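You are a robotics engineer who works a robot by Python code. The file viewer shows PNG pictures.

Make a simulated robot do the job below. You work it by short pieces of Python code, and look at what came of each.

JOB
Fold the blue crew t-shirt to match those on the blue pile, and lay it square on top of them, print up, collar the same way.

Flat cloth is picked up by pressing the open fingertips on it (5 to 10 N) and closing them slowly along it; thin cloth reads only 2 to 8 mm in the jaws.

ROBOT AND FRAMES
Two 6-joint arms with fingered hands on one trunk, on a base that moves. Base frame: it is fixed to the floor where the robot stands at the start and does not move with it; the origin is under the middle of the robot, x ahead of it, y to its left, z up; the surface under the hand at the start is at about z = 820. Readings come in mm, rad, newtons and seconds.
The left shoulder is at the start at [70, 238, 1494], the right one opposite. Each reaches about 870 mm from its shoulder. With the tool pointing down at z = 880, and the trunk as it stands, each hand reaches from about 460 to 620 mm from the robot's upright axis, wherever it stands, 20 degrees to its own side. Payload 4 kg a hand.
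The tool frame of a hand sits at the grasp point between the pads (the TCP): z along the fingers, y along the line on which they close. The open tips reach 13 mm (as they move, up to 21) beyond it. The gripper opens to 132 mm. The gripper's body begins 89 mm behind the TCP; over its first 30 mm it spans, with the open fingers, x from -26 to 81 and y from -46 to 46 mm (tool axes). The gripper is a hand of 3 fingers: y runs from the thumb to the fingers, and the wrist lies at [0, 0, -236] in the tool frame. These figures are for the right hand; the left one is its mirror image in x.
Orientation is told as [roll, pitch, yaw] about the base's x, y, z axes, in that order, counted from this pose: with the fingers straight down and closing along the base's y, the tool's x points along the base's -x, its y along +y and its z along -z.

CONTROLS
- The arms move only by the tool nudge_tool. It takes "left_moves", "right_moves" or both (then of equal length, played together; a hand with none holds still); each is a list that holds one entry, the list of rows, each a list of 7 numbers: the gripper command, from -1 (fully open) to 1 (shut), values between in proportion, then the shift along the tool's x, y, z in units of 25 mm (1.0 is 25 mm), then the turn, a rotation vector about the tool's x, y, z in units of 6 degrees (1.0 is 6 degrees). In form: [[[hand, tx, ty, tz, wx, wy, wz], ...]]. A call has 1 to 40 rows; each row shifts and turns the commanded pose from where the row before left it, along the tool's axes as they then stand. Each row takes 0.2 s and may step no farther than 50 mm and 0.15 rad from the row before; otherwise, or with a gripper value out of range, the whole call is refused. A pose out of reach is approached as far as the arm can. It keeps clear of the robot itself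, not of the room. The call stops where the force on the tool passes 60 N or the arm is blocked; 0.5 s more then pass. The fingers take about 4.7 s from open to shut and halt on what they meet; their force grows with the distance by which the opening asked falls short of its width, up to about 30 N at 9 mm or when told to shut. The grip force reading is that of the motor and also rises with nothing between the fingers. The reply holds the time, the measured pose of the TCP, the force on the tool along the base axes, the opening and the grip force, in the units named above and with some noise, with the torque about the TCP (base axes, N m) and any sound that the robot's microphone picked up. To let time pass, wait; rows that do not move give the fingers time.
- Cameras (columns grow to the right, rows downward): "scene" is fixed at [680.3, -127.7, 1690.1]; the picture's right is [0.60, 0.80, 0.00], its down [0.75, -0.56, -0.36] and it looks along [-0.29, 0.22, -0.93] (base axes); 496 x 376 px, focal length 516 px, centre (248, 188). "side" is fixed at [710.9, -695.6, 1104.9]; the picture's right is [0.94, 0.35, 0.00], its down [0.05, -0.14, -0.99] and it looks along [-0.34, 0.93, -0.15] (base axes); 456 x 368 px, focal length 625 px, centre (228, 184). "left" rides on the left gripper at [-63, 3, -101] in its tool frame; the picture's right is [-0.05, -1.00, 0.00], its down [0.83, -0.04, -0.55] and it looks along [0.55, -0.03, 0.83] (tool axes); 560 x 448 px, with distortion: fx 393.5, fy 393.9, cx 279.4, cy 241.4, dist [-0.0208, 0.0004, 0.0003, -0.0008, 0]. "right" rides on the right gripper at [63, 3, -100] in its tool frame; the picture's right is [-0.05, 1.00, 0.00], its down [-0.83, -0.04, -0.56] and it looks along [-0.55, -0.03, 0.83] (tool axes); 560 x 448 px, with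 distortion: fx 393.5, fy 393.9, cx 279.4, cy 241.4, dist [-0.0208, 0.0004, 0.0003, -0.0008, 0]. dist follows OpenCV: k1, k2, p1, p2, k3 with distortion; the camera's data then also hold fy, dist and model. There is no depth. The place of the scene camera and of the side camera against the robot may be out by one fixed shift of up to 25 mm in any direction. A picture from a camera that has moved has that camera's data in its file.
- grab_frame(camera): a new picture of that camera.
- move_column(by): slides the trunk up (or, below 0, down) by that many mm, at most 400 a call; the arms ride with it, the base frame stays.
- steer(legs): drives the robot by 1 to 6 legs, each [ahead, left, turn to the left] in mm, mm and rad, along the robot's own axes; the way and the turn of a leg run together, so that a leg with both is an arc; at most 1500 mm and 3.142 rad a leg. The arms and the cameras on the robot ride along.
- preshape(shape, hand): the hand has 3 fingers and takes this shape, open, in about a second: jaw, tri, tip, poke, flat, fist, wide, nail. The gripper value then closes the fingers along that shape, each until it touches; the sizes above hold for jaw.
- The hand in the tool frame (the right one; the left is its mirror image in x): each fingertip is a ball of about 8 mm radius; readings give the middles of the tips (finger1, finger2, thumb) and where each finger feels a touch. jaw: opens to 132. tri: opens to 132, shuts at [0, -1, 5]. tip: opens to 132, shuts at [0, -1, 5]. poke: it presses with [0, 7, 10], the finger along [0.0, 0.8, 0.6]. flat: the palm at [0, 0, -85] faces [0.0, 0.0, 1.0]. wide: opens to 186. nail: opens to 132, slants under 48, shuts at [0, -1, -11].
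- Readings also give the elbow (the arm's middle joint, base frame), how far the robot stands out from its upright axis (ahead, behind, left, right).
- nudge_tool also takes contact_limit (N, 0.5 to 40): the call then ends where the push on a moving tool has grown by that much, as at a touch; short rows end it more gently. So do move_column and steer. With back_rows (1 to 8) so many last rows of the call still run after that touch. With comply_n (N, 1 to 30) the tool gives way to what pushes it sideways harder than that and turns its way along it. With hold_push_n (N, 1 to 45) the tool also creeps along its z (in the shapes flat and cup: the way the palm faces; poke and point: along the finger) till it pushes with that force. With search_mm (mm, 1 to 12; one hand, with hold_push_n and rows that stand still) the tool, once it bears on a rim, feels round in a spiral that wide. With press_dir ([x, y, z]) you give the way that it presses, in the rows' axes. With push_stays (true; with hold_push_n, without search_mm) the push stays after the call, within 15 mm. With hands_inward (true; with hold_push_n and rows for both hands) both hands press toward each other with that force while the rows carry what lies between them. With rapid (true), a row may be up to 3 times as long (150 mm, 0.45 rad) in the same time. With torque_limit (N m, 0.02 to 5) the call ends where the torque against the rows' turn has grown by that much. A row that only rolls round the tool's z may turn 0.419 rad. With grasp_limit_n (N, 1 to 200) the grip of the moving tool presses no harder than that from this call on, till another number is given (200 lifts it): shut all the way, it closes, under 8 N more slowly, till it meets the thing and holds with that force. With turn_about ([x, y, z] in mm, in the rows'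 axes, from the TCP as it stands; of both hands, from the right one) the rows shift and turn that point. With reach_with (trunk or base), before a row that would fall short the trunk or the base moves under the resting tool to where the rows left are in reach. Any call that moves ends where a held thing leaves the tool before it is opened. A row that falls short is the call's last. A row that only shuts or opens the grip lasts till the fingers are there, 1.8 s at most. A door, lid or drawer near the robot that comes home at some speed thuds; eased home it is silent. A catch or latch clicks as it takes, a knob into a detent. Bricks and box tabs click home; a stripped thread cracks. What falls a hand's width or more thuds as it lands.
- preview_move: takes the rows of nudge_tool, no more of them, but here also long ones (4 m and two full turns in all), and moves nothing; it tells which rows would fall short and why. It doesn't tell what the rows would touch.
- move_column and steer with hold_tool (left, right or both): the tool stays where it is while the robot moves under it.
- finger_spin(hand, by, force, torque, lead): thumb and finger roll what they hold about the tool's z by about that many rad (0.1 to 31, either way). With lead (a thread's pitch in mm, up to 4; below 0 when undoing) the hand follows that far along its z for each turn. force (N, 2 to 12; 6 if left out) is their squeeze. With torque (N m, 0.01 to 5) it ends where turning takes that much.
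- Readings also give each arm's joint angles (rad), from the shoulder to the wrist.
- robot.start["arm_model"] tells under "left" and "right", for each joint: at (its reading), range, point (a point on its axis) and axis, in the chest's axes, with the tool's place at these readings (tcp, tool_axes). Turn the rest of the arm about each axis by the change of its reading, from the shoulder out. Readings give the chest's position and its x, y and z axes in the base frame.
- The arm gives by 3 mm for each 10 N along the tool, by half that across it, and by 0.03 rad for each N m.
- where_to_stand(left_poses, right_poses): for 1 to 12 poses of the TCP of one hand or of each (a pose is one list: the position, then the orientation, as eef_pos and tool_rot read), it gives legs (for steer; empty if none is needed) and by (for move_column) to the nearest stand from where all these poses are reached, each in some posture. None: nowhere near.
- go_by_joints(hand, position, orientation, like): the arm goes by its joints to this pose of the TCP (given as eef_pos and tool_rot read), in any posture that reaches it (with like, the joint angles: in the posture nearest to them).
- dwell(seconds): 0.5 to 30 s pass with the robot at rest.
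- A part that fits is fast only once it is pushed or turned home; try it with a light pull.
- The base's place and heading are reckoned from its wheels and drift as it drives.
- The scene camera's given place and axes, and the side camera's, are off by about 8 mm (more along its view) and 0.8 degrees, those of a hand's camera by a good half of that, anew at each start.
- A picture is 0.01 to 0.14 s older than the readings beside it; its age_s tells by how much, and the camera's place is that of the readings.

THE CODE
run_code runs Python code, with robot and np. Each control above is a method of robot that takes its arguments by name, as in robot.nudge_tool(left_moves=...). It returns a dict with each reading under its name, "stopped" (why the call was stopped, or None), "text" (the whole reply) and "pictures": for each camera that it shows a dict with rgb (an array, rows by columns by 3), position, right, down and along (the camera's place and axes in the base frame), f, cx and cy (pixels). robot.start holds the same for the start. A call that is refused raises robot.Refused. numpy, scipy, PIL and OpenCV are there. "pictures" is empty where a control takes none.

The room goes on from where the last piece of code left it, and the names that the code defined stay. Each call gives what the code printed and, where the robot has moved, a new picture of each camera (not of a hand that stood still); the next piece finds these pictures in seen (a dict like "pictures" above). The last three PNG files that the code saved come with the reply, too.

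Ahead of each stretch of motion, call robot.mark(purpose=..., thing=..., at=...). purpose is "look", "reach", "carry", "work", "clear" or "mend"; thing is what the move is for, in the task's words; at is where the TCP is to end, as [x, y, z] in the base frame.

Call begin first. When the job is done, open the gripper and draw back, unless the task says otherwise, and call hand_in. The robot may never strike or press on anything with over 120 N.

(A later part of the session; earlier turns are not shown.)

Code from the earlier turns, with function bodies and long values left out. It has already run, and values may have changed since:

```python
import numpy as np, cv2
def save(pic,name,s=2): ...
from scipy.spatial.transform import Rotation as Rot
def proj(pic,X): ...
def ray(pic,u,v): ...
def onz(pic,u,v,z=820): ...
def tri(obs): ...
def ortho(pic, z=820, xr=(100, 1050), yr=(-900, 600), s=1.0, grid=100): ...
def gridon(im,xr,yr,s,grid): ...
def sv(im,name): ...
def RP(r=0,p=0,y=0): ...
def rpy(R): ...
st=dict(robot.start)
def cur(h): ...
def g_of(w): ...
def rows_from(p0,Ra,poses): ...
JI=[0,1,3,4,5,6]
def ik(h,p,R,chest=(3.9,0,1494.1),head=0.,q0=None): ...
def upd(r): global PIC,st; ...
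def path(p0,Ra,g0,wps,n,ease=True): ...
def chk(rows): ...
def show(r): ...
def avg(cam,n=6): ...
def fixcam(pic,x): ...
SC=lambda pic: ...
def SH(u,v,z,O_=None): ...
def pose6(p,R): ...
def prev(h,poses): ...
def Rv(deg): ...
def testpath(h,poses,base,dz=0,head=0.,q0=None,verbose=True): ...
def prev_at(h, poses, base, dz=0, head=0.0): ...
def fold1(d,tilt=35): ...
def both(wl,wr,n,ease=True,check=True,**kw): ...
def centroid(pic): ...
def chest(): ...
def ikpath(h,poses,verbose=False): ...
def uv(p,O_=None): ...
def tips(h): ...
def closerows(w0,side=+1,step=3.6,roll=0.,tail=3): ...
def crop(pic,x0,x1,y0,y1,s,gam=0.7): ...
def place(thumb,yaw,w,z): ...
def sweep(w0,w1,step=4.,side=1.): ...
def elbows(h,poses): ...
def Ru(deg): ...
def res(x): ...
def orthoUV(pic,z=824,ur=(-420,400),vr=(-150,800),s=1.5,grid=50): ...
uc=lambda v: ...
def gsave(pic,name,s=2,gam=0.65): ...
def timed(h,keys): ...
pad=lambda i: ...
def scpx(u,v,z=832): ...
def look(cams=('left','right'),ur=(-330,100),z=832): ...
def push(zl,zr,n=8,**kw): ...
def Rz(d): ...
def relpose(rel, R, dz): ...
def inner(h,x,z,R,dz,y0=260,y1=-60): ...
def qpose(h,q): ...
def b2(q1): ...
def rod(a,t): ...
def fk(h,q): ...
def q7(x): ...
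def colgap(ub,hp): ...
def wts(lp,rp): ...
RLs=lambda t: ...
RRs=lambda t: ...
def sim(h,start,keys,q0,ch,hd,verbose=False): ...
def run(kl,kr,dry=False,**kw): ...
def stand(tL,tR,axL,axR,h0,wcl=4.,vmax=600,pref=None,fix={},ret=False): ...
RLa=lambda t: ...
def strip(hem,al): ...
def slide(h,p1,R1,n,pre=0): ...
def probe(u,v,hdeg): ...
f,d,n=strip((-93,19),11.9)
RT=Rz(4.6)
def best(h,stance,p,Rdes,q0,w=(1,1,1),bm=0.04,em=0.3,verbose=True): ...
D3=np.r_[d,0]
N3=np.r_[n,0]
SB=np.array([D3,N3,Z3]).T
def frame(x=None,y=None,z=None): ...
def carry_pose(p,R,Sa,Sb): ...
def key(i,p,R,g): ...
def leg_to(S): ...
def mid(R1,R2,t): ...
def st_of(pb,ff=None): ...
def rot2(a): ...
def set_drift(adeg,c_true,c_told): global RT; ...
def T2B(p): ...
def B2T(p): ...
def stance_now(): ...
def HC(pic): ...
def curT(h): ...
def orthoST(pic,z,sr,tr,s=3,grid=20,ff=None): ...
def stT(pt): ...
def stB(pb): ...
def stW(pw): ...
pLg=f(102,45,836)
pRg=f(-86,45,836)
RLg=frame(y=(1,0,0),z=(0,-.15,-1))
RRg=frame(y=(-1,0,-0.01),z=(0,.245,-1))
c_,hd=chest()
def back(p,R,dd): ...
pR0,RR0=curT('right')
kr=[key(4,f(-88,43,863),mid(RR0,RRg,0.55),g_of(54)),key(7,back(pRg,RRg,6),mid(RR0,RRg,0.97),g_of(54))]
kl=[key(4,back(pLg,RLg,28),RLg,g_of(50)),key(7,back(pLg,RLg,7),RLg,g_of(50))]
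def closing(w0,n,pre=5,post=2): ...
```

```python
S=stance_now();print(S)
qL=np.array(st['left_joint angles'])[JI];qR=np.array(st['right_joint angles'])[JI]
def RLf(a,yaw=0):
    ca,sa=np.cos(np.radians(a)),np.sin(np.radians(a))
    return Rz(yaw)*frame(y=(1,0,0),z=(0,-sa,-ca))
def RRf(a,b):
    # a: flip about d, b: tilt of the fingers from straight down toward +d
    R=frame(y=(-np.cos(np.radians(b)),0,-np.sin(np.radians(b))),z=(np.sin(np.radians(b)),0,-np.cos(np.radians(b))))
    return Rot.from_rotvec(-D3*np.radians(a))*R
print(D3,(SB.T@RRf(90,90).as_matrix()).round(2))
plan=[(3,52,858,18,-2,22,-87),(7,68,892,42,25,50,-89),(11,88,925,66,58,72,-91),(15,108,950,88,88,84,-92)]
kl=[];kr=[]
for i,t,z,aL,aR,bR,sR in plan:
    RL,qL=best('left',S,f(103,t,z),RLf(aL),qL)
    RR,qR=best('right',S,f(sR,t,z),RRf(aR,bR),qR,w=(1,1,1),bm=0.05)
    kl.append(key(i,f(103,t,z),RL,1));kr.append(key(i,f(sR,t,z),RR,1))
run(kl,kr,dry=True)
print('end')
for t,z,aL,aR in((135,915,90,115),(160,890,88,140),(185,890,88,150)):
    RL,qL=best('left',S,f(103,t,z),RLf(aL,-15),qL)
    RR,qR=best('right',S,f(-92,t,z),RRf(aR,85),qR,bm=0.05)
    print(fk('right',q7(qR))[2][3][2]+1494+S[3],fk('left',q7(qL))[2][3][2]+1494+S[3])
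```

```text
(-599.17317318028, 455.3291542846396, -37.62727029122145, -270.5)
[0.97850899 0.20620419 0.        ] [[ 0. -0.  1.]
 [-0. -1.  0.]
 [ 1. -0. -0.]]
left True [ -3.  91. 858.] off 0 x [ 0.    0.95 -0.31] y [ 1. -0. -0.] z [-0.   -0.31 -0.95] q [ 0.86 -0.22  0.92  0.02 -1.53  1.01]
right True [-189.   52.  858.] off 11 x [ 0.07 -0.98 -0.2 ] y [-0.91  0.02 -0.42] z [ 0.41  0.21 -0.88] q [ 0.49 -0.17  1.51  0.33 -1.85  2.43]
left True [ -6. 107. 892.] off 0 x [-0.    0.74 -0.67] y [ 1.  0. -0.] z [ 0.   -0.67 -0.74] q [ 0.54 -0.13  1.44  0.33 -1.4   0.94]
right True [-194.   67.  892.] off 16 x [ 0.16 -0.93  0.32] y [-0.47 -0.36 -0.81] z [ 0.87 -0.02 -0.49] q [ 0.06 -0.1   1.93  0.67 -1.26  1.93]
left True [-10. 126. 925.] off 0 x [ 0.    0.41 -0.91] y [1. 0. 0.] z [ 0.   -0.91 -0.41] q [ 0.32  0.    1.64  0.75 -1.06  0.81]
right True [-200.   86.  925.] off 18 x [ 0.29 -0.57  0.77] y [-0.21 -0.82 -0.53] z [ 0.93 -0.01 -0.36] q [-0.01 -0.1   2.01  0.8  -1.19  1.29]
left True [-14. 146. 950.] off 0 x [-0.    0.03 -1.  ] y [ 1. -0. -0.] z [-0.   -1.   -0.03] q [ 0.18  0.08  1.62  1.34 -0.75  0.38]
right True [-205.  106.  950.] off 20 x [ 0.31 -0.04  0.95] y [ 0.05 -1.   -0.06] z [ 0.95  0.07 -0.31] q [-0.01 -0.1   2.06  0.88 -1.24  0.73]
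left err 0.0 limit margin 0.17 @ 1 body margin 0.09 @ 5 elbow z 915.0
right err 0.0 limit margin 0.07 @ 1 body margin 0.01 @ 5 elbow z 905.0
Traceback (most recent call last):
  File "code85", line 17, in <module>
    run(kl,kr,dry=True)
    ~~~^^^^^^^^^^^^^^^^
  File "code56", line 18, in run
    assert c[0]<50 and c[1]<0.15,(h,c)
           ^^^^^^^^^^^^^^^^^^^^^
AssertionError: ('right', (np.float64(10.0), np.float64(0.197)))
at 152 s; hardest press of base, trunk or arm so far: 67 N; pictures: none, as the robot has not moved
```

```python
S_=S[:3]+(S[3]+55,)
qL=np.array(st['left_joint angles'])[JI];qR=np.array(st['right_joint angles'])[JI]
plan=[(4,60,898,22,4,24,-87),(9,78,915,46,30,48,-89),(14,96,935,68,60,70,-91),(19,112,950,88,88,82,-92)]
def elbowT(h,S_,q):
    Z=rod([0,0,1],np.radians(S_[2]));pt=fk(h,q7(q))[2];return (np.array([S_[0],S_[1],1494+S_[3]])+pt@Z.T)[[3,5]].round()
KL=[];KR=[]
for i,t,z,aL,aR,bR,sR in plan:
    RL,qL=best('left',S_,f(103,t,z),RLf(aL),qL)
    RR,qR=best('right',S_,f(sR,t,z),RRf(aR,bR),qR,w=(1,1,1),bm=0.06)
    print('   elbows/wrists',elbowT('left',S_,qL).tolist(),elbowT('right',S_,qR).tolist())
    KL.append((i,f(103,t,z),RL,1));KR.append((i,f(sR,t,z),RR,1))
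print('end')
for t,z,aL,aR in((135,915,90,115),(160,890,88,140),(185,890,88,150)):
    RL,qL=best('left',S_,f(103,t,z),RLf(aL,-15),qL)
    RR,qR=best('right',S_,f(-92,t,z),RRf(aR,85),qR,bm=0.05)
    print('   elbows/wrists',elbowT('left',S_,qL).tolist(),elbowT('right',S_,qR).tolist())
```

```text
left True [ -5.  99. 898.] off 0 x [-0.    0.93 -0.37] y [ 1.  0. -0.] z [-0.   -0.37 -0.93] q [ 0.76 -0.2   1.04  0.07 -1.49  0.98]
right True [-191.   60.  898.] off 18 x [ 0.14 -0.97 -0.2 ] y [-0.86 -0.02 -0.5 ] z [ 0.49  0.24 -0.84] q [ 0.43 -0.14  1.53  0.43 -1.77  2.37]
   elbows/wrists [[-251.0, 408.0, 1072.0], [-27.0, 189.0, 1117.0]] [[-538.0, 164.0, 1003.0], [-295.0, -16.0, 1097.0]]
left True [ -8. 117. 915.] off 0 x [ 0.    0.69 -0.72] y [ 1. -0. -0.] z [ 0.   -0.72 -0.69] q [ 0.45 -0.09  1.45  0.42 -1.27  0.88]
right True [-196.   77.  915.] off 22 x [ 0.2  -0.91  0.38] y [-0.42 -0.42 -0.8 ] z [ 0.89  0.   -0.46] q [ 0.01 -0.09  1.86  0.76 -1.16  1.76]
   elbows/wrists [[-288.0, 479.0, 1005.0], [-47.0, 286.0, 1079.0]] [[-648.0, 230.0, 960.0], [-405.0, 36.0, 1024.0]]
left True [-12. 134. 935.] off 0 x [ 0.    0.37 -0.93] y [1. 0. 0.] z [ 0.   -0.93 -0.37] q [ 0.25  0.02  1.56  0.87 -0.93  0.67]
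right True [-202.   94.  935.] off 14 x [ 0.08 -0.51  0.85] y [-0.11 -0.86 -0.51] z [ 0.99 -0.06 -0.12] q [-0.14 -0.09  1.82  1.22 -0.86  0.79]
   elbows/wrists [[-310.0, 542.0, 977.0], [-61.0, 352.0, 1023.0]] [[-686.0, 259.0, 959.0], [-438.0, 62.0, 964.0]]
left True [-15. 150. 950.] off 0 x [ 0.    0.03 -1.  ] y [ 1. -0.  0.] z [-0.   -1.   -0.03] q [ 0.16  0.08  1.47  1.53 -0.72  0.13]
right True [-206.  110.  950.] off 8 x [-0.01 -0.03  1.  ] y [-0.01 -1.   -0.03] z [ 1.   -0.01  0.01] q [-0.16 -0.09  1.79  1.45 -0.88  0.1 ]
   elbows/wrists [[-322.0, 573.0, 969.0], [-68.0, 384.0, 958.0]] [[-690.0, 262.0, 959.0], [-442.0, 66.0, 947.0]]
end
left True [-20. 172. 915.] off 0 x [ 0.  0. -1.] y [ 0.97 -0.26 -0.  ] z [-0.26 -0.97  0.  ] q [ 0.29  0.18  1.14  1.82 -1.05 -0.15]
right True [-211.  132.  915.] off 7 x [-0.07  0.42  0.9 ] y [ 0.02 -0.9   0.43] z [1.   0.05 0.05] q [-0.17 -0.1   1.65  1.6  -0.93 -0.59]
   elbows/wrists [[-272.0, 577.0, 985.0], [-11.0, 411.0, 915.0]] [[-691.0, 266.0, 960.0], [-443.0, 76.0, 903.0]]
left True [-25. 197. 890.] off 0 x [ 0.01  0.03 -1.  ] y [ 0.97 -0.26 -0.  ] z [-0.26 -0.97 -0.03] q [ 0.24  0.22  1.15  1.84 -1.06 -0.18]
right True [-216.  157.  890.] off 11 x [-0.16  0.76  0.63] y [ 0.02 -0.64  0.77] z [0.99 0.14 0.09] q [-0.15 -0.1   1.52  1.7  -1.03 -1.17]
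   elbows/wrists [[-278.0, 594.0, 982.0], [-16.0, 436.0, 898.0]] [[-685.0, 262.0, 959.0], [-441.0, 80.0, 869.0]]
left True [-30. 221. 890.] off 0 x [ 0.01  0.03 -1.  ] y [ 0.97 -0.26  0.  ] z [-0.26 -0.97 -0.03] q [ 0.17  0.26  1.21  1.89 -1.06 -0.17]
right True [-221.  181.  890.] off 18 x [-0.28  0.83  0.47] y [ 0.03 -0.48  0.87] z [0.96 0.26 0.11] q [-0.12 -0.1   1.47  1.68 -1.16 -1.35]
   elbows/wrists [[-284.0, 617.0, 980.0], [-22.0, 460.0, 898.0]] [[-677.0, 256.0, 959.0], [-434.0, 76.0, 864.0]]
at 152 s; hardest press of base, trunk or arm so far: 67 N; pictures: none, as the robot has not moved
```

```python
robot.mark(purpose='work',thing='fold the hem of the blue t-shirt up to the collar',at=[float(a) for a in T2B(f(103,635,885))])
r=upd(robot.move_column(by=55));show(r)
assert r['stopped'] is None and st['left_grip_width']>3 and st['right_grip_width']>3
kl=[key(*k) for k in KL];kr=[key(*k) for k in KR]
run(kl,kr)
print(stance_now())
P=look()
```

```text
stopped: None t 152.8
left [566.9, -278.6, 884.5] [ -0.1  -8.6 -71.8] F [-0.1, 0.5, 0.0] w 6.2 gf 13.5
right [387.9, -334.9, 886.4] [ -0.6 -13.7 108. ] F [0.2, 0.7, -0.3] w 7.0 gf 14.0
left err 0.0 limit margin 0.18 @ 1 body margin 0.09 @ 5 elbow z 969.0
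right err 0.0 limit margin 0.08 @ 1 body margin 0.02 @ 6 elbow z 960.0
Traceback (most recent call last):
  File "code87", line 5, in <module>
    run(kl,kr)
    ~~~^^^^^^^
  File "code56", line 18, in run
    assert c[0]<50 and c[1]<0.15,(h,c)
           ^^^^^^^^^^^^^^^^^^^^^
AssertionError: ('right', (np.float64(5.6), np.float64(0.156)))
at 153 s; hardest press of base, trunk or arm so far: 67 N; pictures: scene, right, left, side
```

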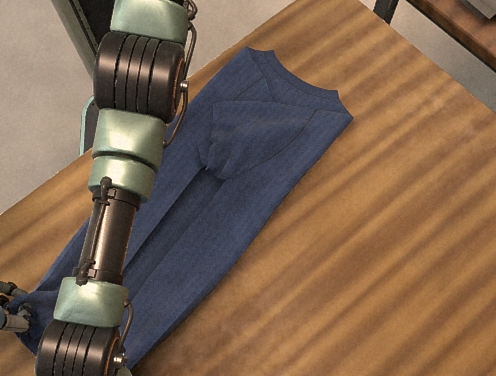

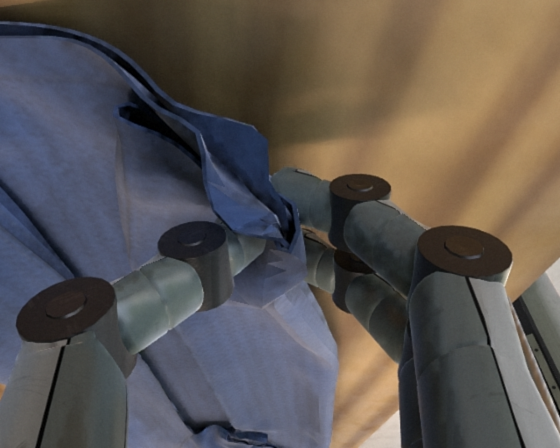

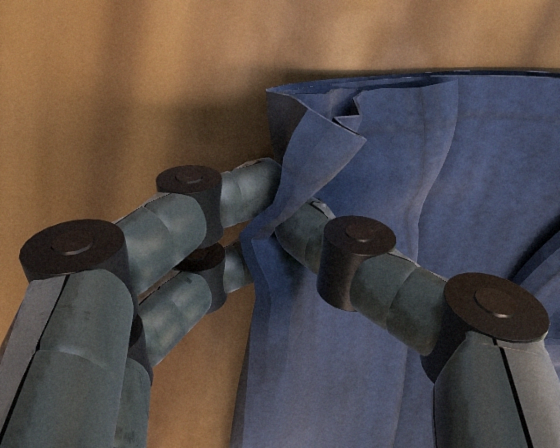

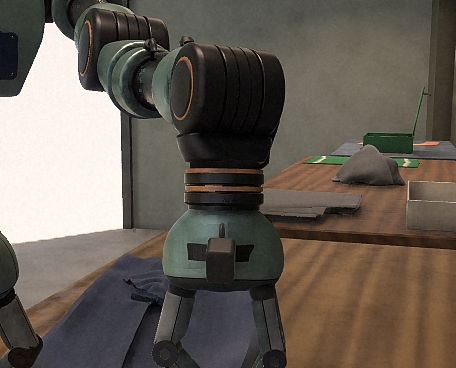

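```python
S_=stance_now()
qL=np.array(st['left_joint angles'])[JI];qR=np.array(st['right_joint angles'])[JI]
plan=[(4,60,898,22,4,24,104,-89),(10,78,915,46,30,48,106,-95),(16,96,935,68,60,70,107,-100),(21,112,950,88,88,82,107,-103)]
kl=[];kr=[]
for i,t,z,aL,aR,bR,sL,sR in plan:
    RL,qL=best('left',S_,f(sL,t,z),RLf(aL,-8*i/21),qL,verbose=False)
    RR,qR=best('right',S_,f(sR,t,z),RRf(aR,bR),qR,w=(1,1,1),bm=0.06,verbose=False)
    kl.append(key(i,f(sL,t,z),RL,1));kr.append(key(i,f(sR,t,z),RR,1))
run(kl,kr)
print(stance_now())
P=look()
```

```text
left err 0.0 limit margin 0.18 @ 1 body margin 0.1 @ 4 elbow z 979.0
right err 0.0 limit margin 0.08 @ 1 body margin 0.02 @ 6 elbow z 960.0
stopped: None t 158.4
left [549.6, -211.5, 951.4] [  3.6 -87.8 -84.1] F [0.1, 0.2, 0.2] w 3.1 gf 13.4
right [349.5, -275.8, 950.5] [-100.6   87.7   94.1] F [0.6, -0.7, -2.0] w 5.3 gf 13.7
(-599.2726253698169, 455.3396071309664, -37.62727029122145, -214.70000000000005)
at 159 s; hardest press of base, trunk or arm so far: 67 N; pictures: scene, right, left, side, a.png, b.png, c.png
```

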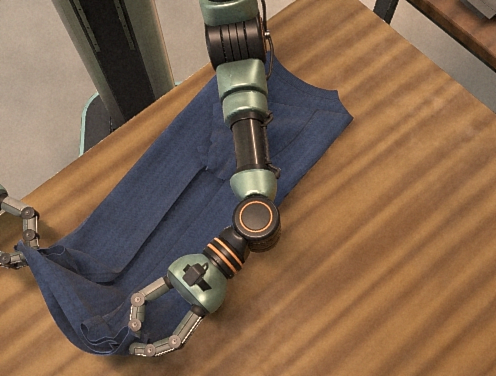

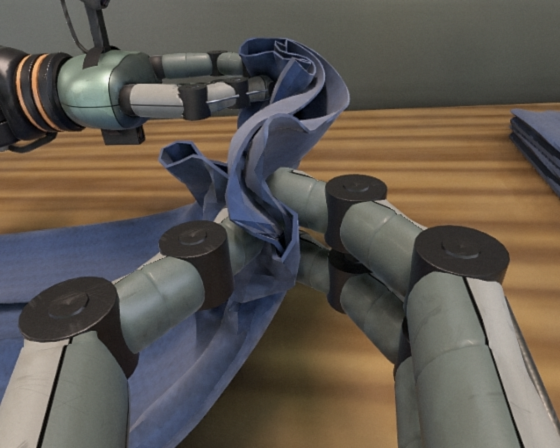

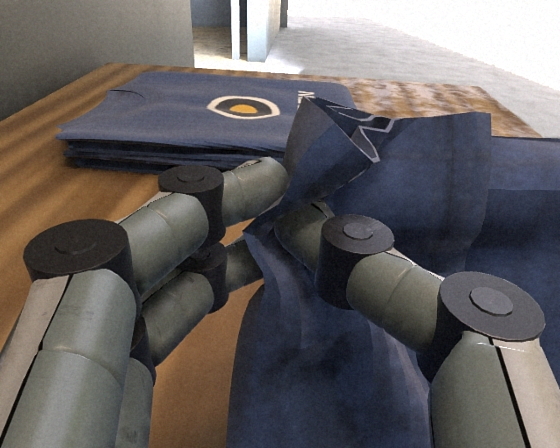

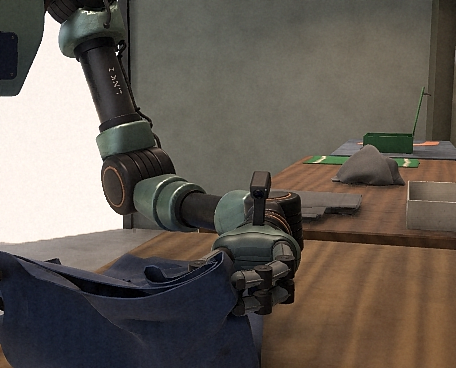

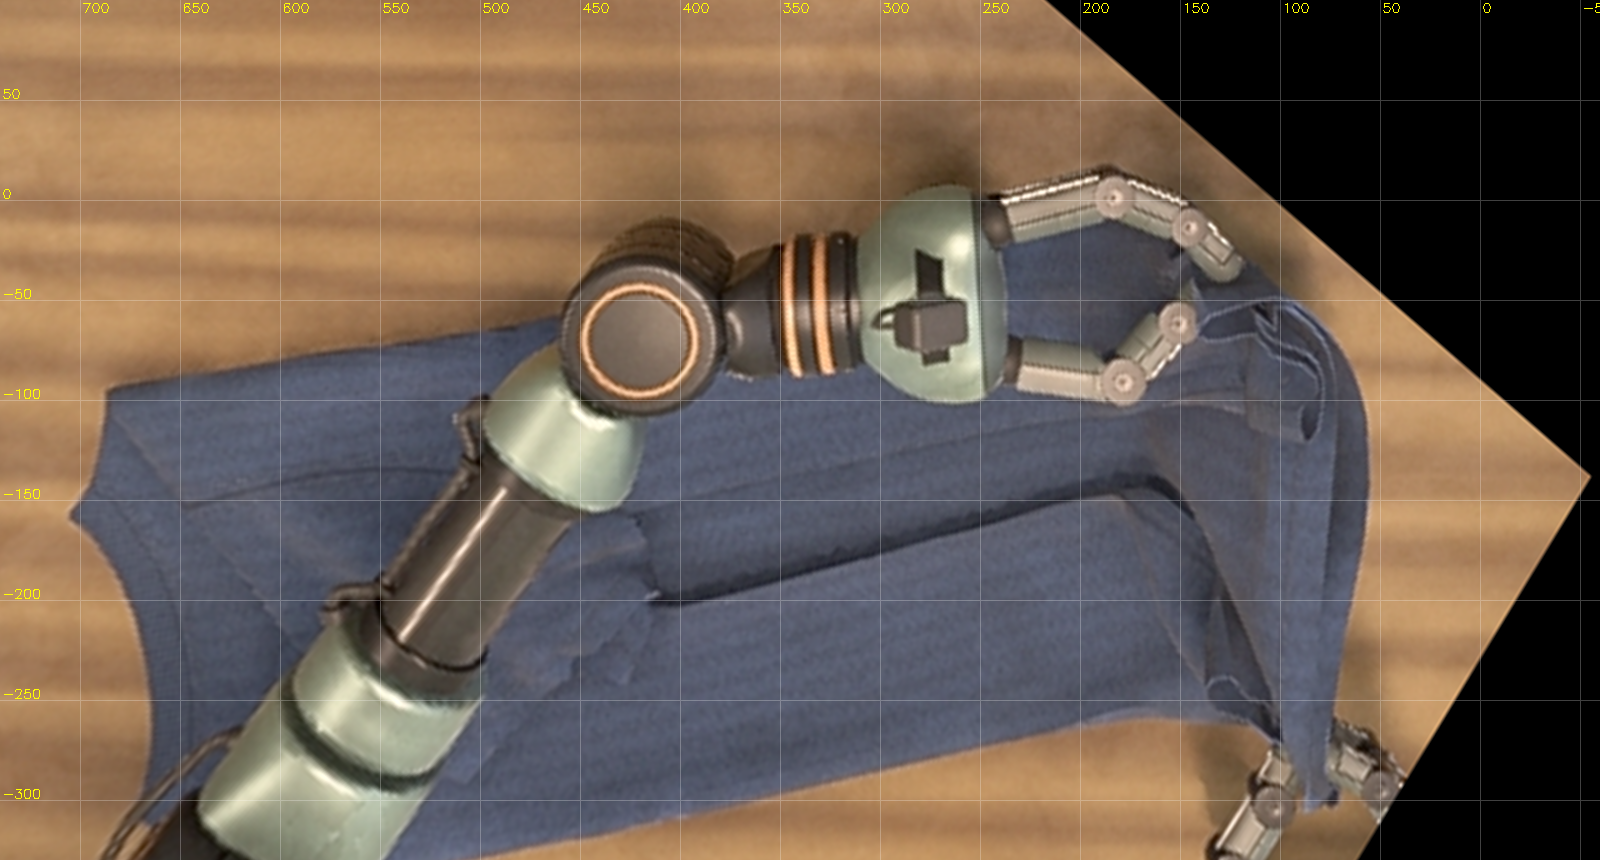

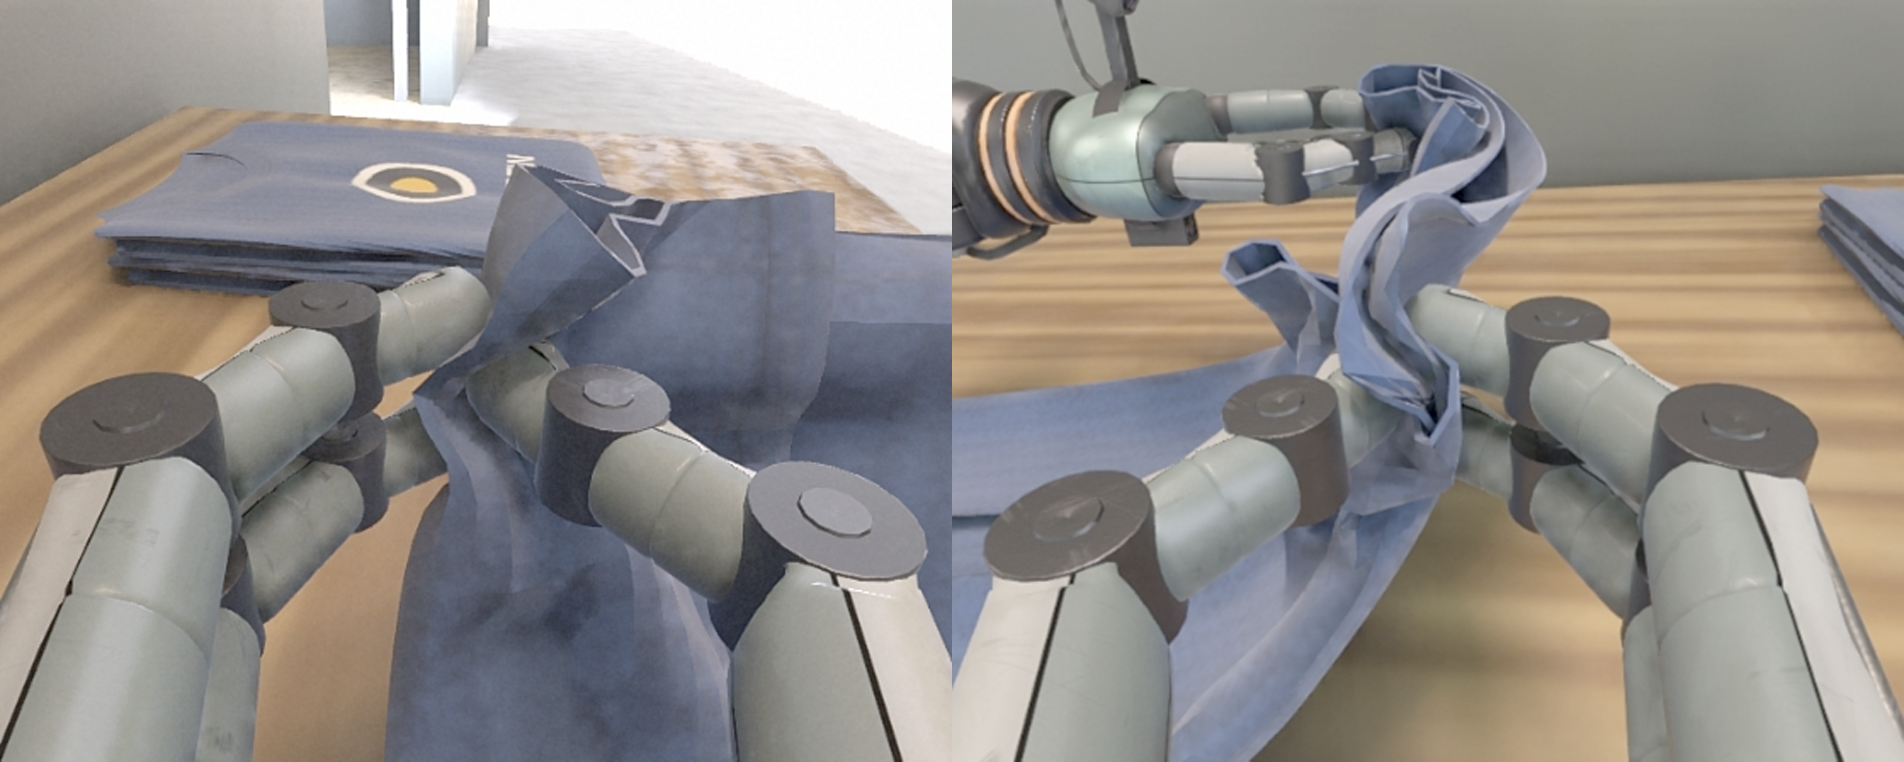

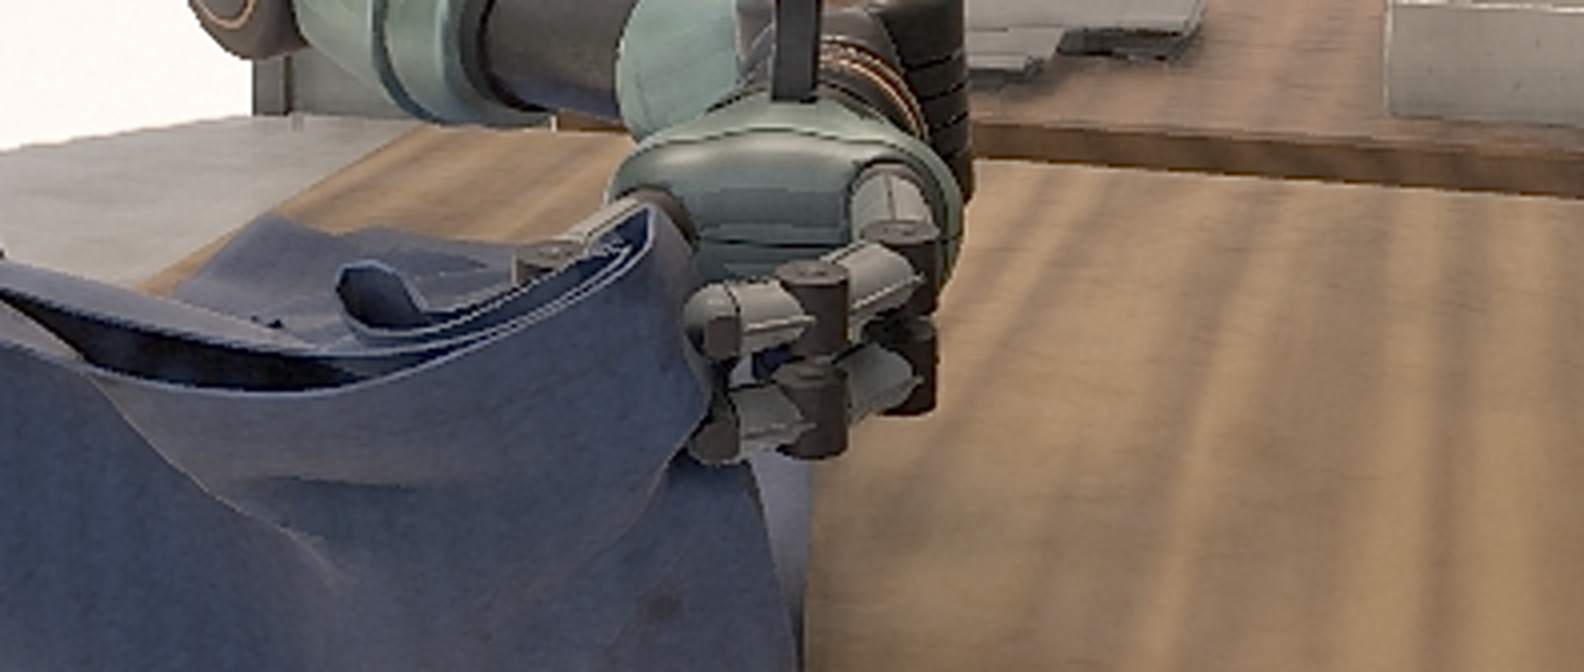

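```python
PILE1={k:HC(P[k]) for k in('left','right')}
S=stance_now()
S2=(S[0]+430*N3[0],S[1]+430*N3[1],S[2],S[3]);print(S2,leg_to(S2))
r=upd(robot.steer(legs=[leg_to(S2)]));show(r)
print(r['text'][-400:] if r['stopped'] else '')
print(stance_now())
for h in('left','right'):print(h,stB(cur(h)[0]).round(1))
P=look()
sv(orthoST(SC(P['scene']),835,(-250,250),(200,800),s=2.4,grid=50),'a.png')
```

```text
(np.float64(-687.9404250903676), np.float64(876.0984707247311), -37.62727029122145, -214.70000000000005) [-327.10744500973567, 279.10700352947566, 0.0]
stopped: None t 161.8
left [419.7, 196.5, 950.9] [  4.1 -87.8 -84.7] F [0.1, 0.1, -0.2] w 3.1 gf 13.5
right [219.2, 132.7, 950.3] [-100.6   87.7   94.1] F [0.4, -0.6, -1.9] w 5.3 gf 13.7

(-684.8293375159113, 874.4788071668856, -37.68456607073453, -214.70000000000005)
left [108.3 540.9 950.9]
right [-102.1  541.8  950.3]
at 162 s; hardest press of base, trunk or arm so far: 67 N; pictures: scene, right, left, side, b.png, c.png, a.png
```

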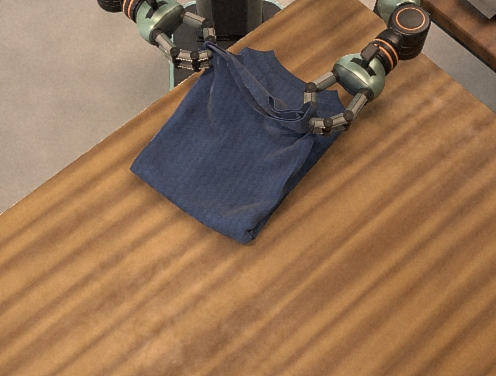

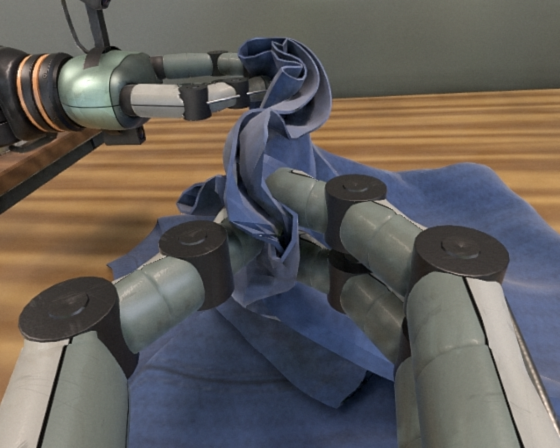

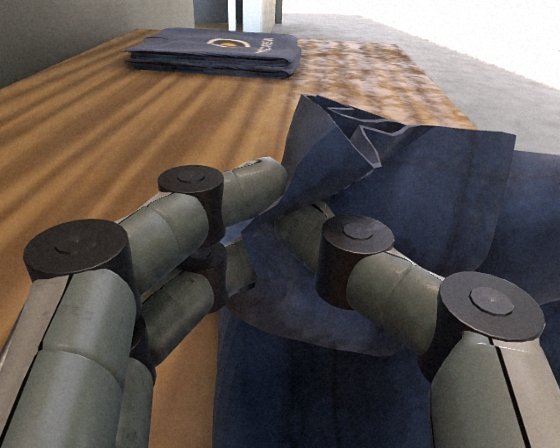

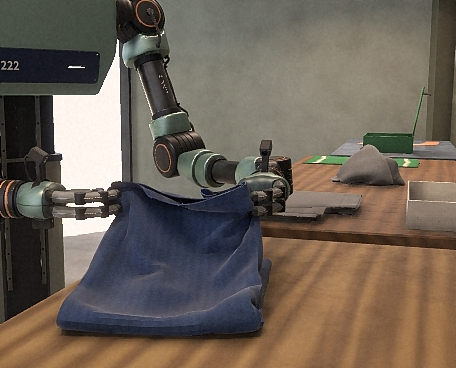

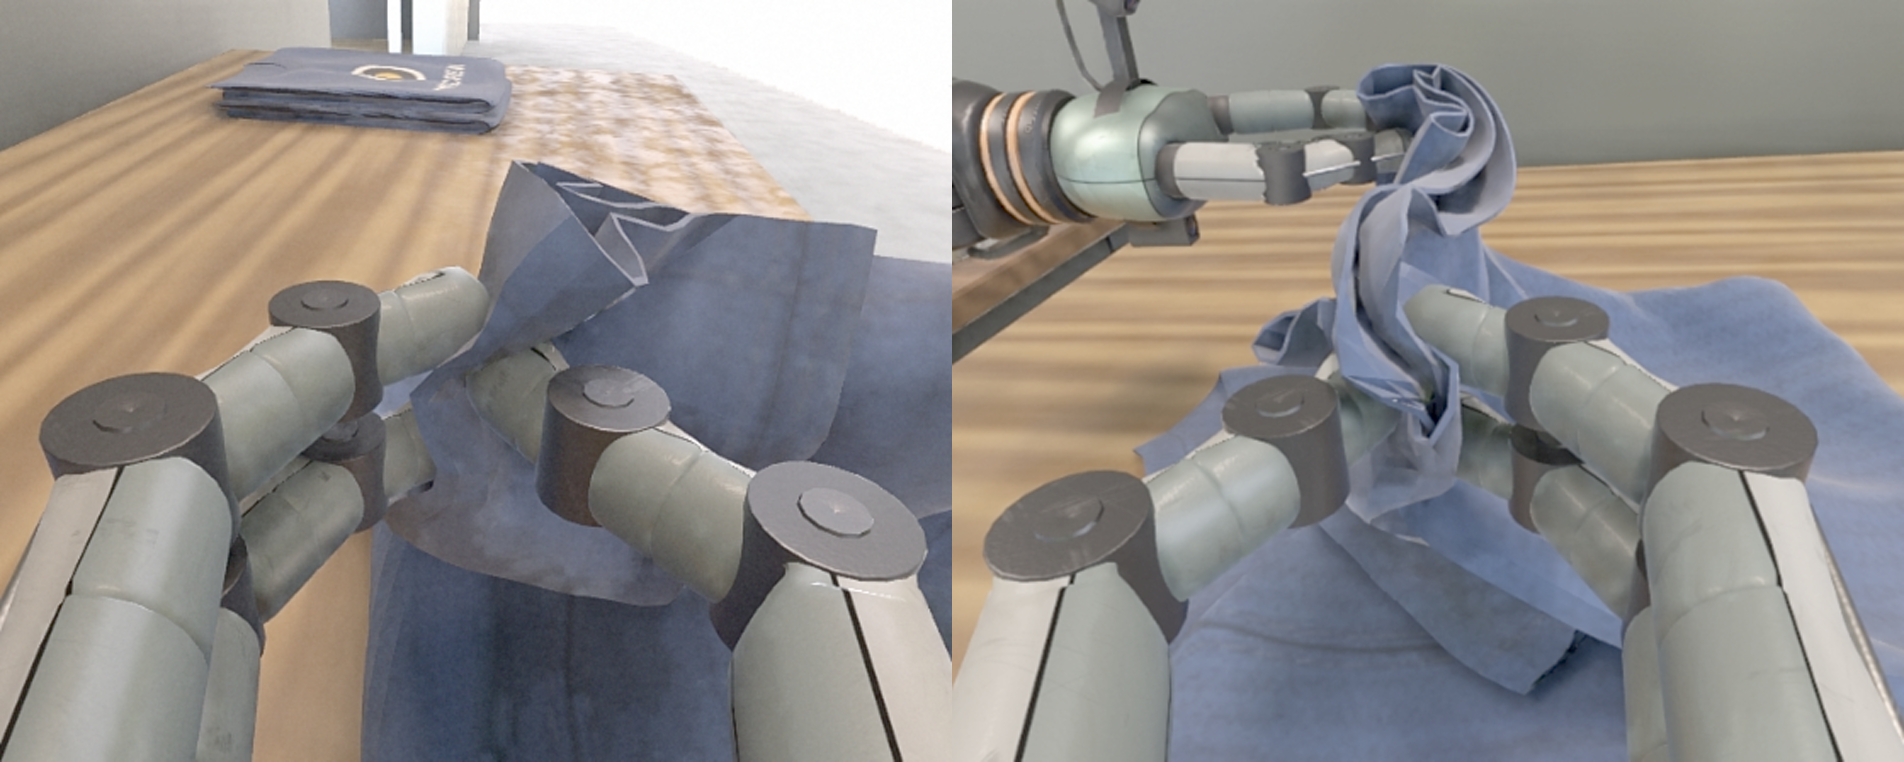

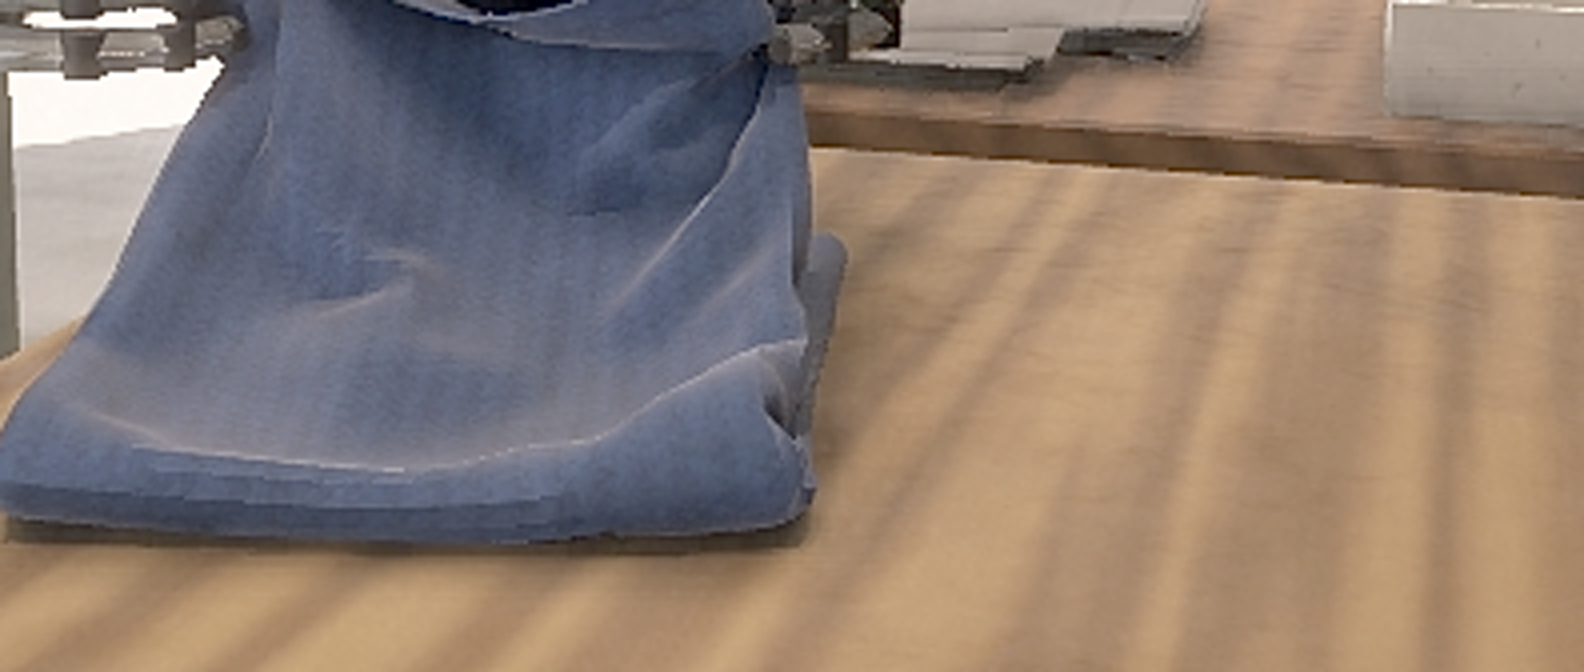

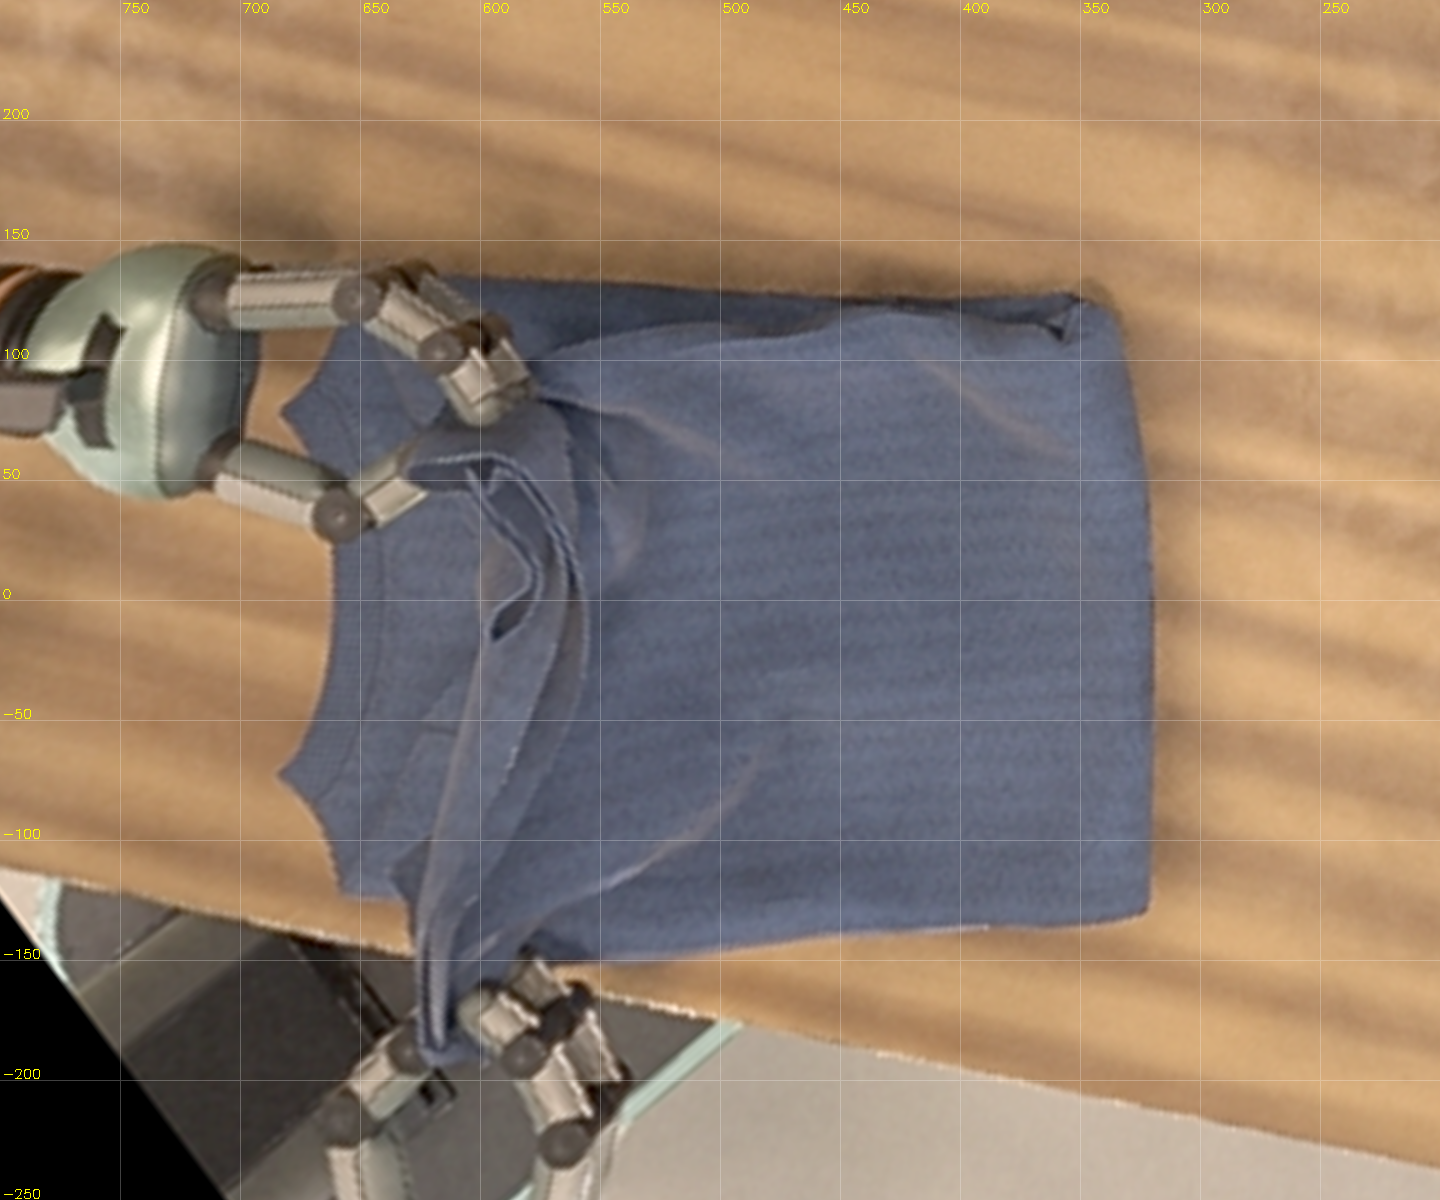

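```python
PILE2={k:HC(P[k]) for k in('left','right')}
A=PILE1['left'];B=PILE2['left']
sv(crop(A,40,380,50,190,5,.6),'a.png');sv(crop(B,105,325,15,95,8,.6),'b.png')
def mark(pic,pts,s,x0,y0,im):
    for X in pts:
        u,v,_=proj(pic,X);cv2.circle(im,(int((u+.5-x0)*s),int((v+.5-y0)*s)),5,(255,0,0),2)
    return im
W=lambda pb:SH(*B2T(pb))
pts=[W(x) for h in('left','right') for x in tips(h)]
i1=mark(SC(P['scene']),pts,5,140,0,np.ascontiguousarray(crop(P['scene'],140,400,0,160,5)))
sv(i1,'c.png')
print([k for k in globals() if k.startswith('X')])
```

```text
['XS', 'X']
at 162 s; hardest press of base, trunk or arm so far: 67 N; pictures: a.png, b.png, c.png
```

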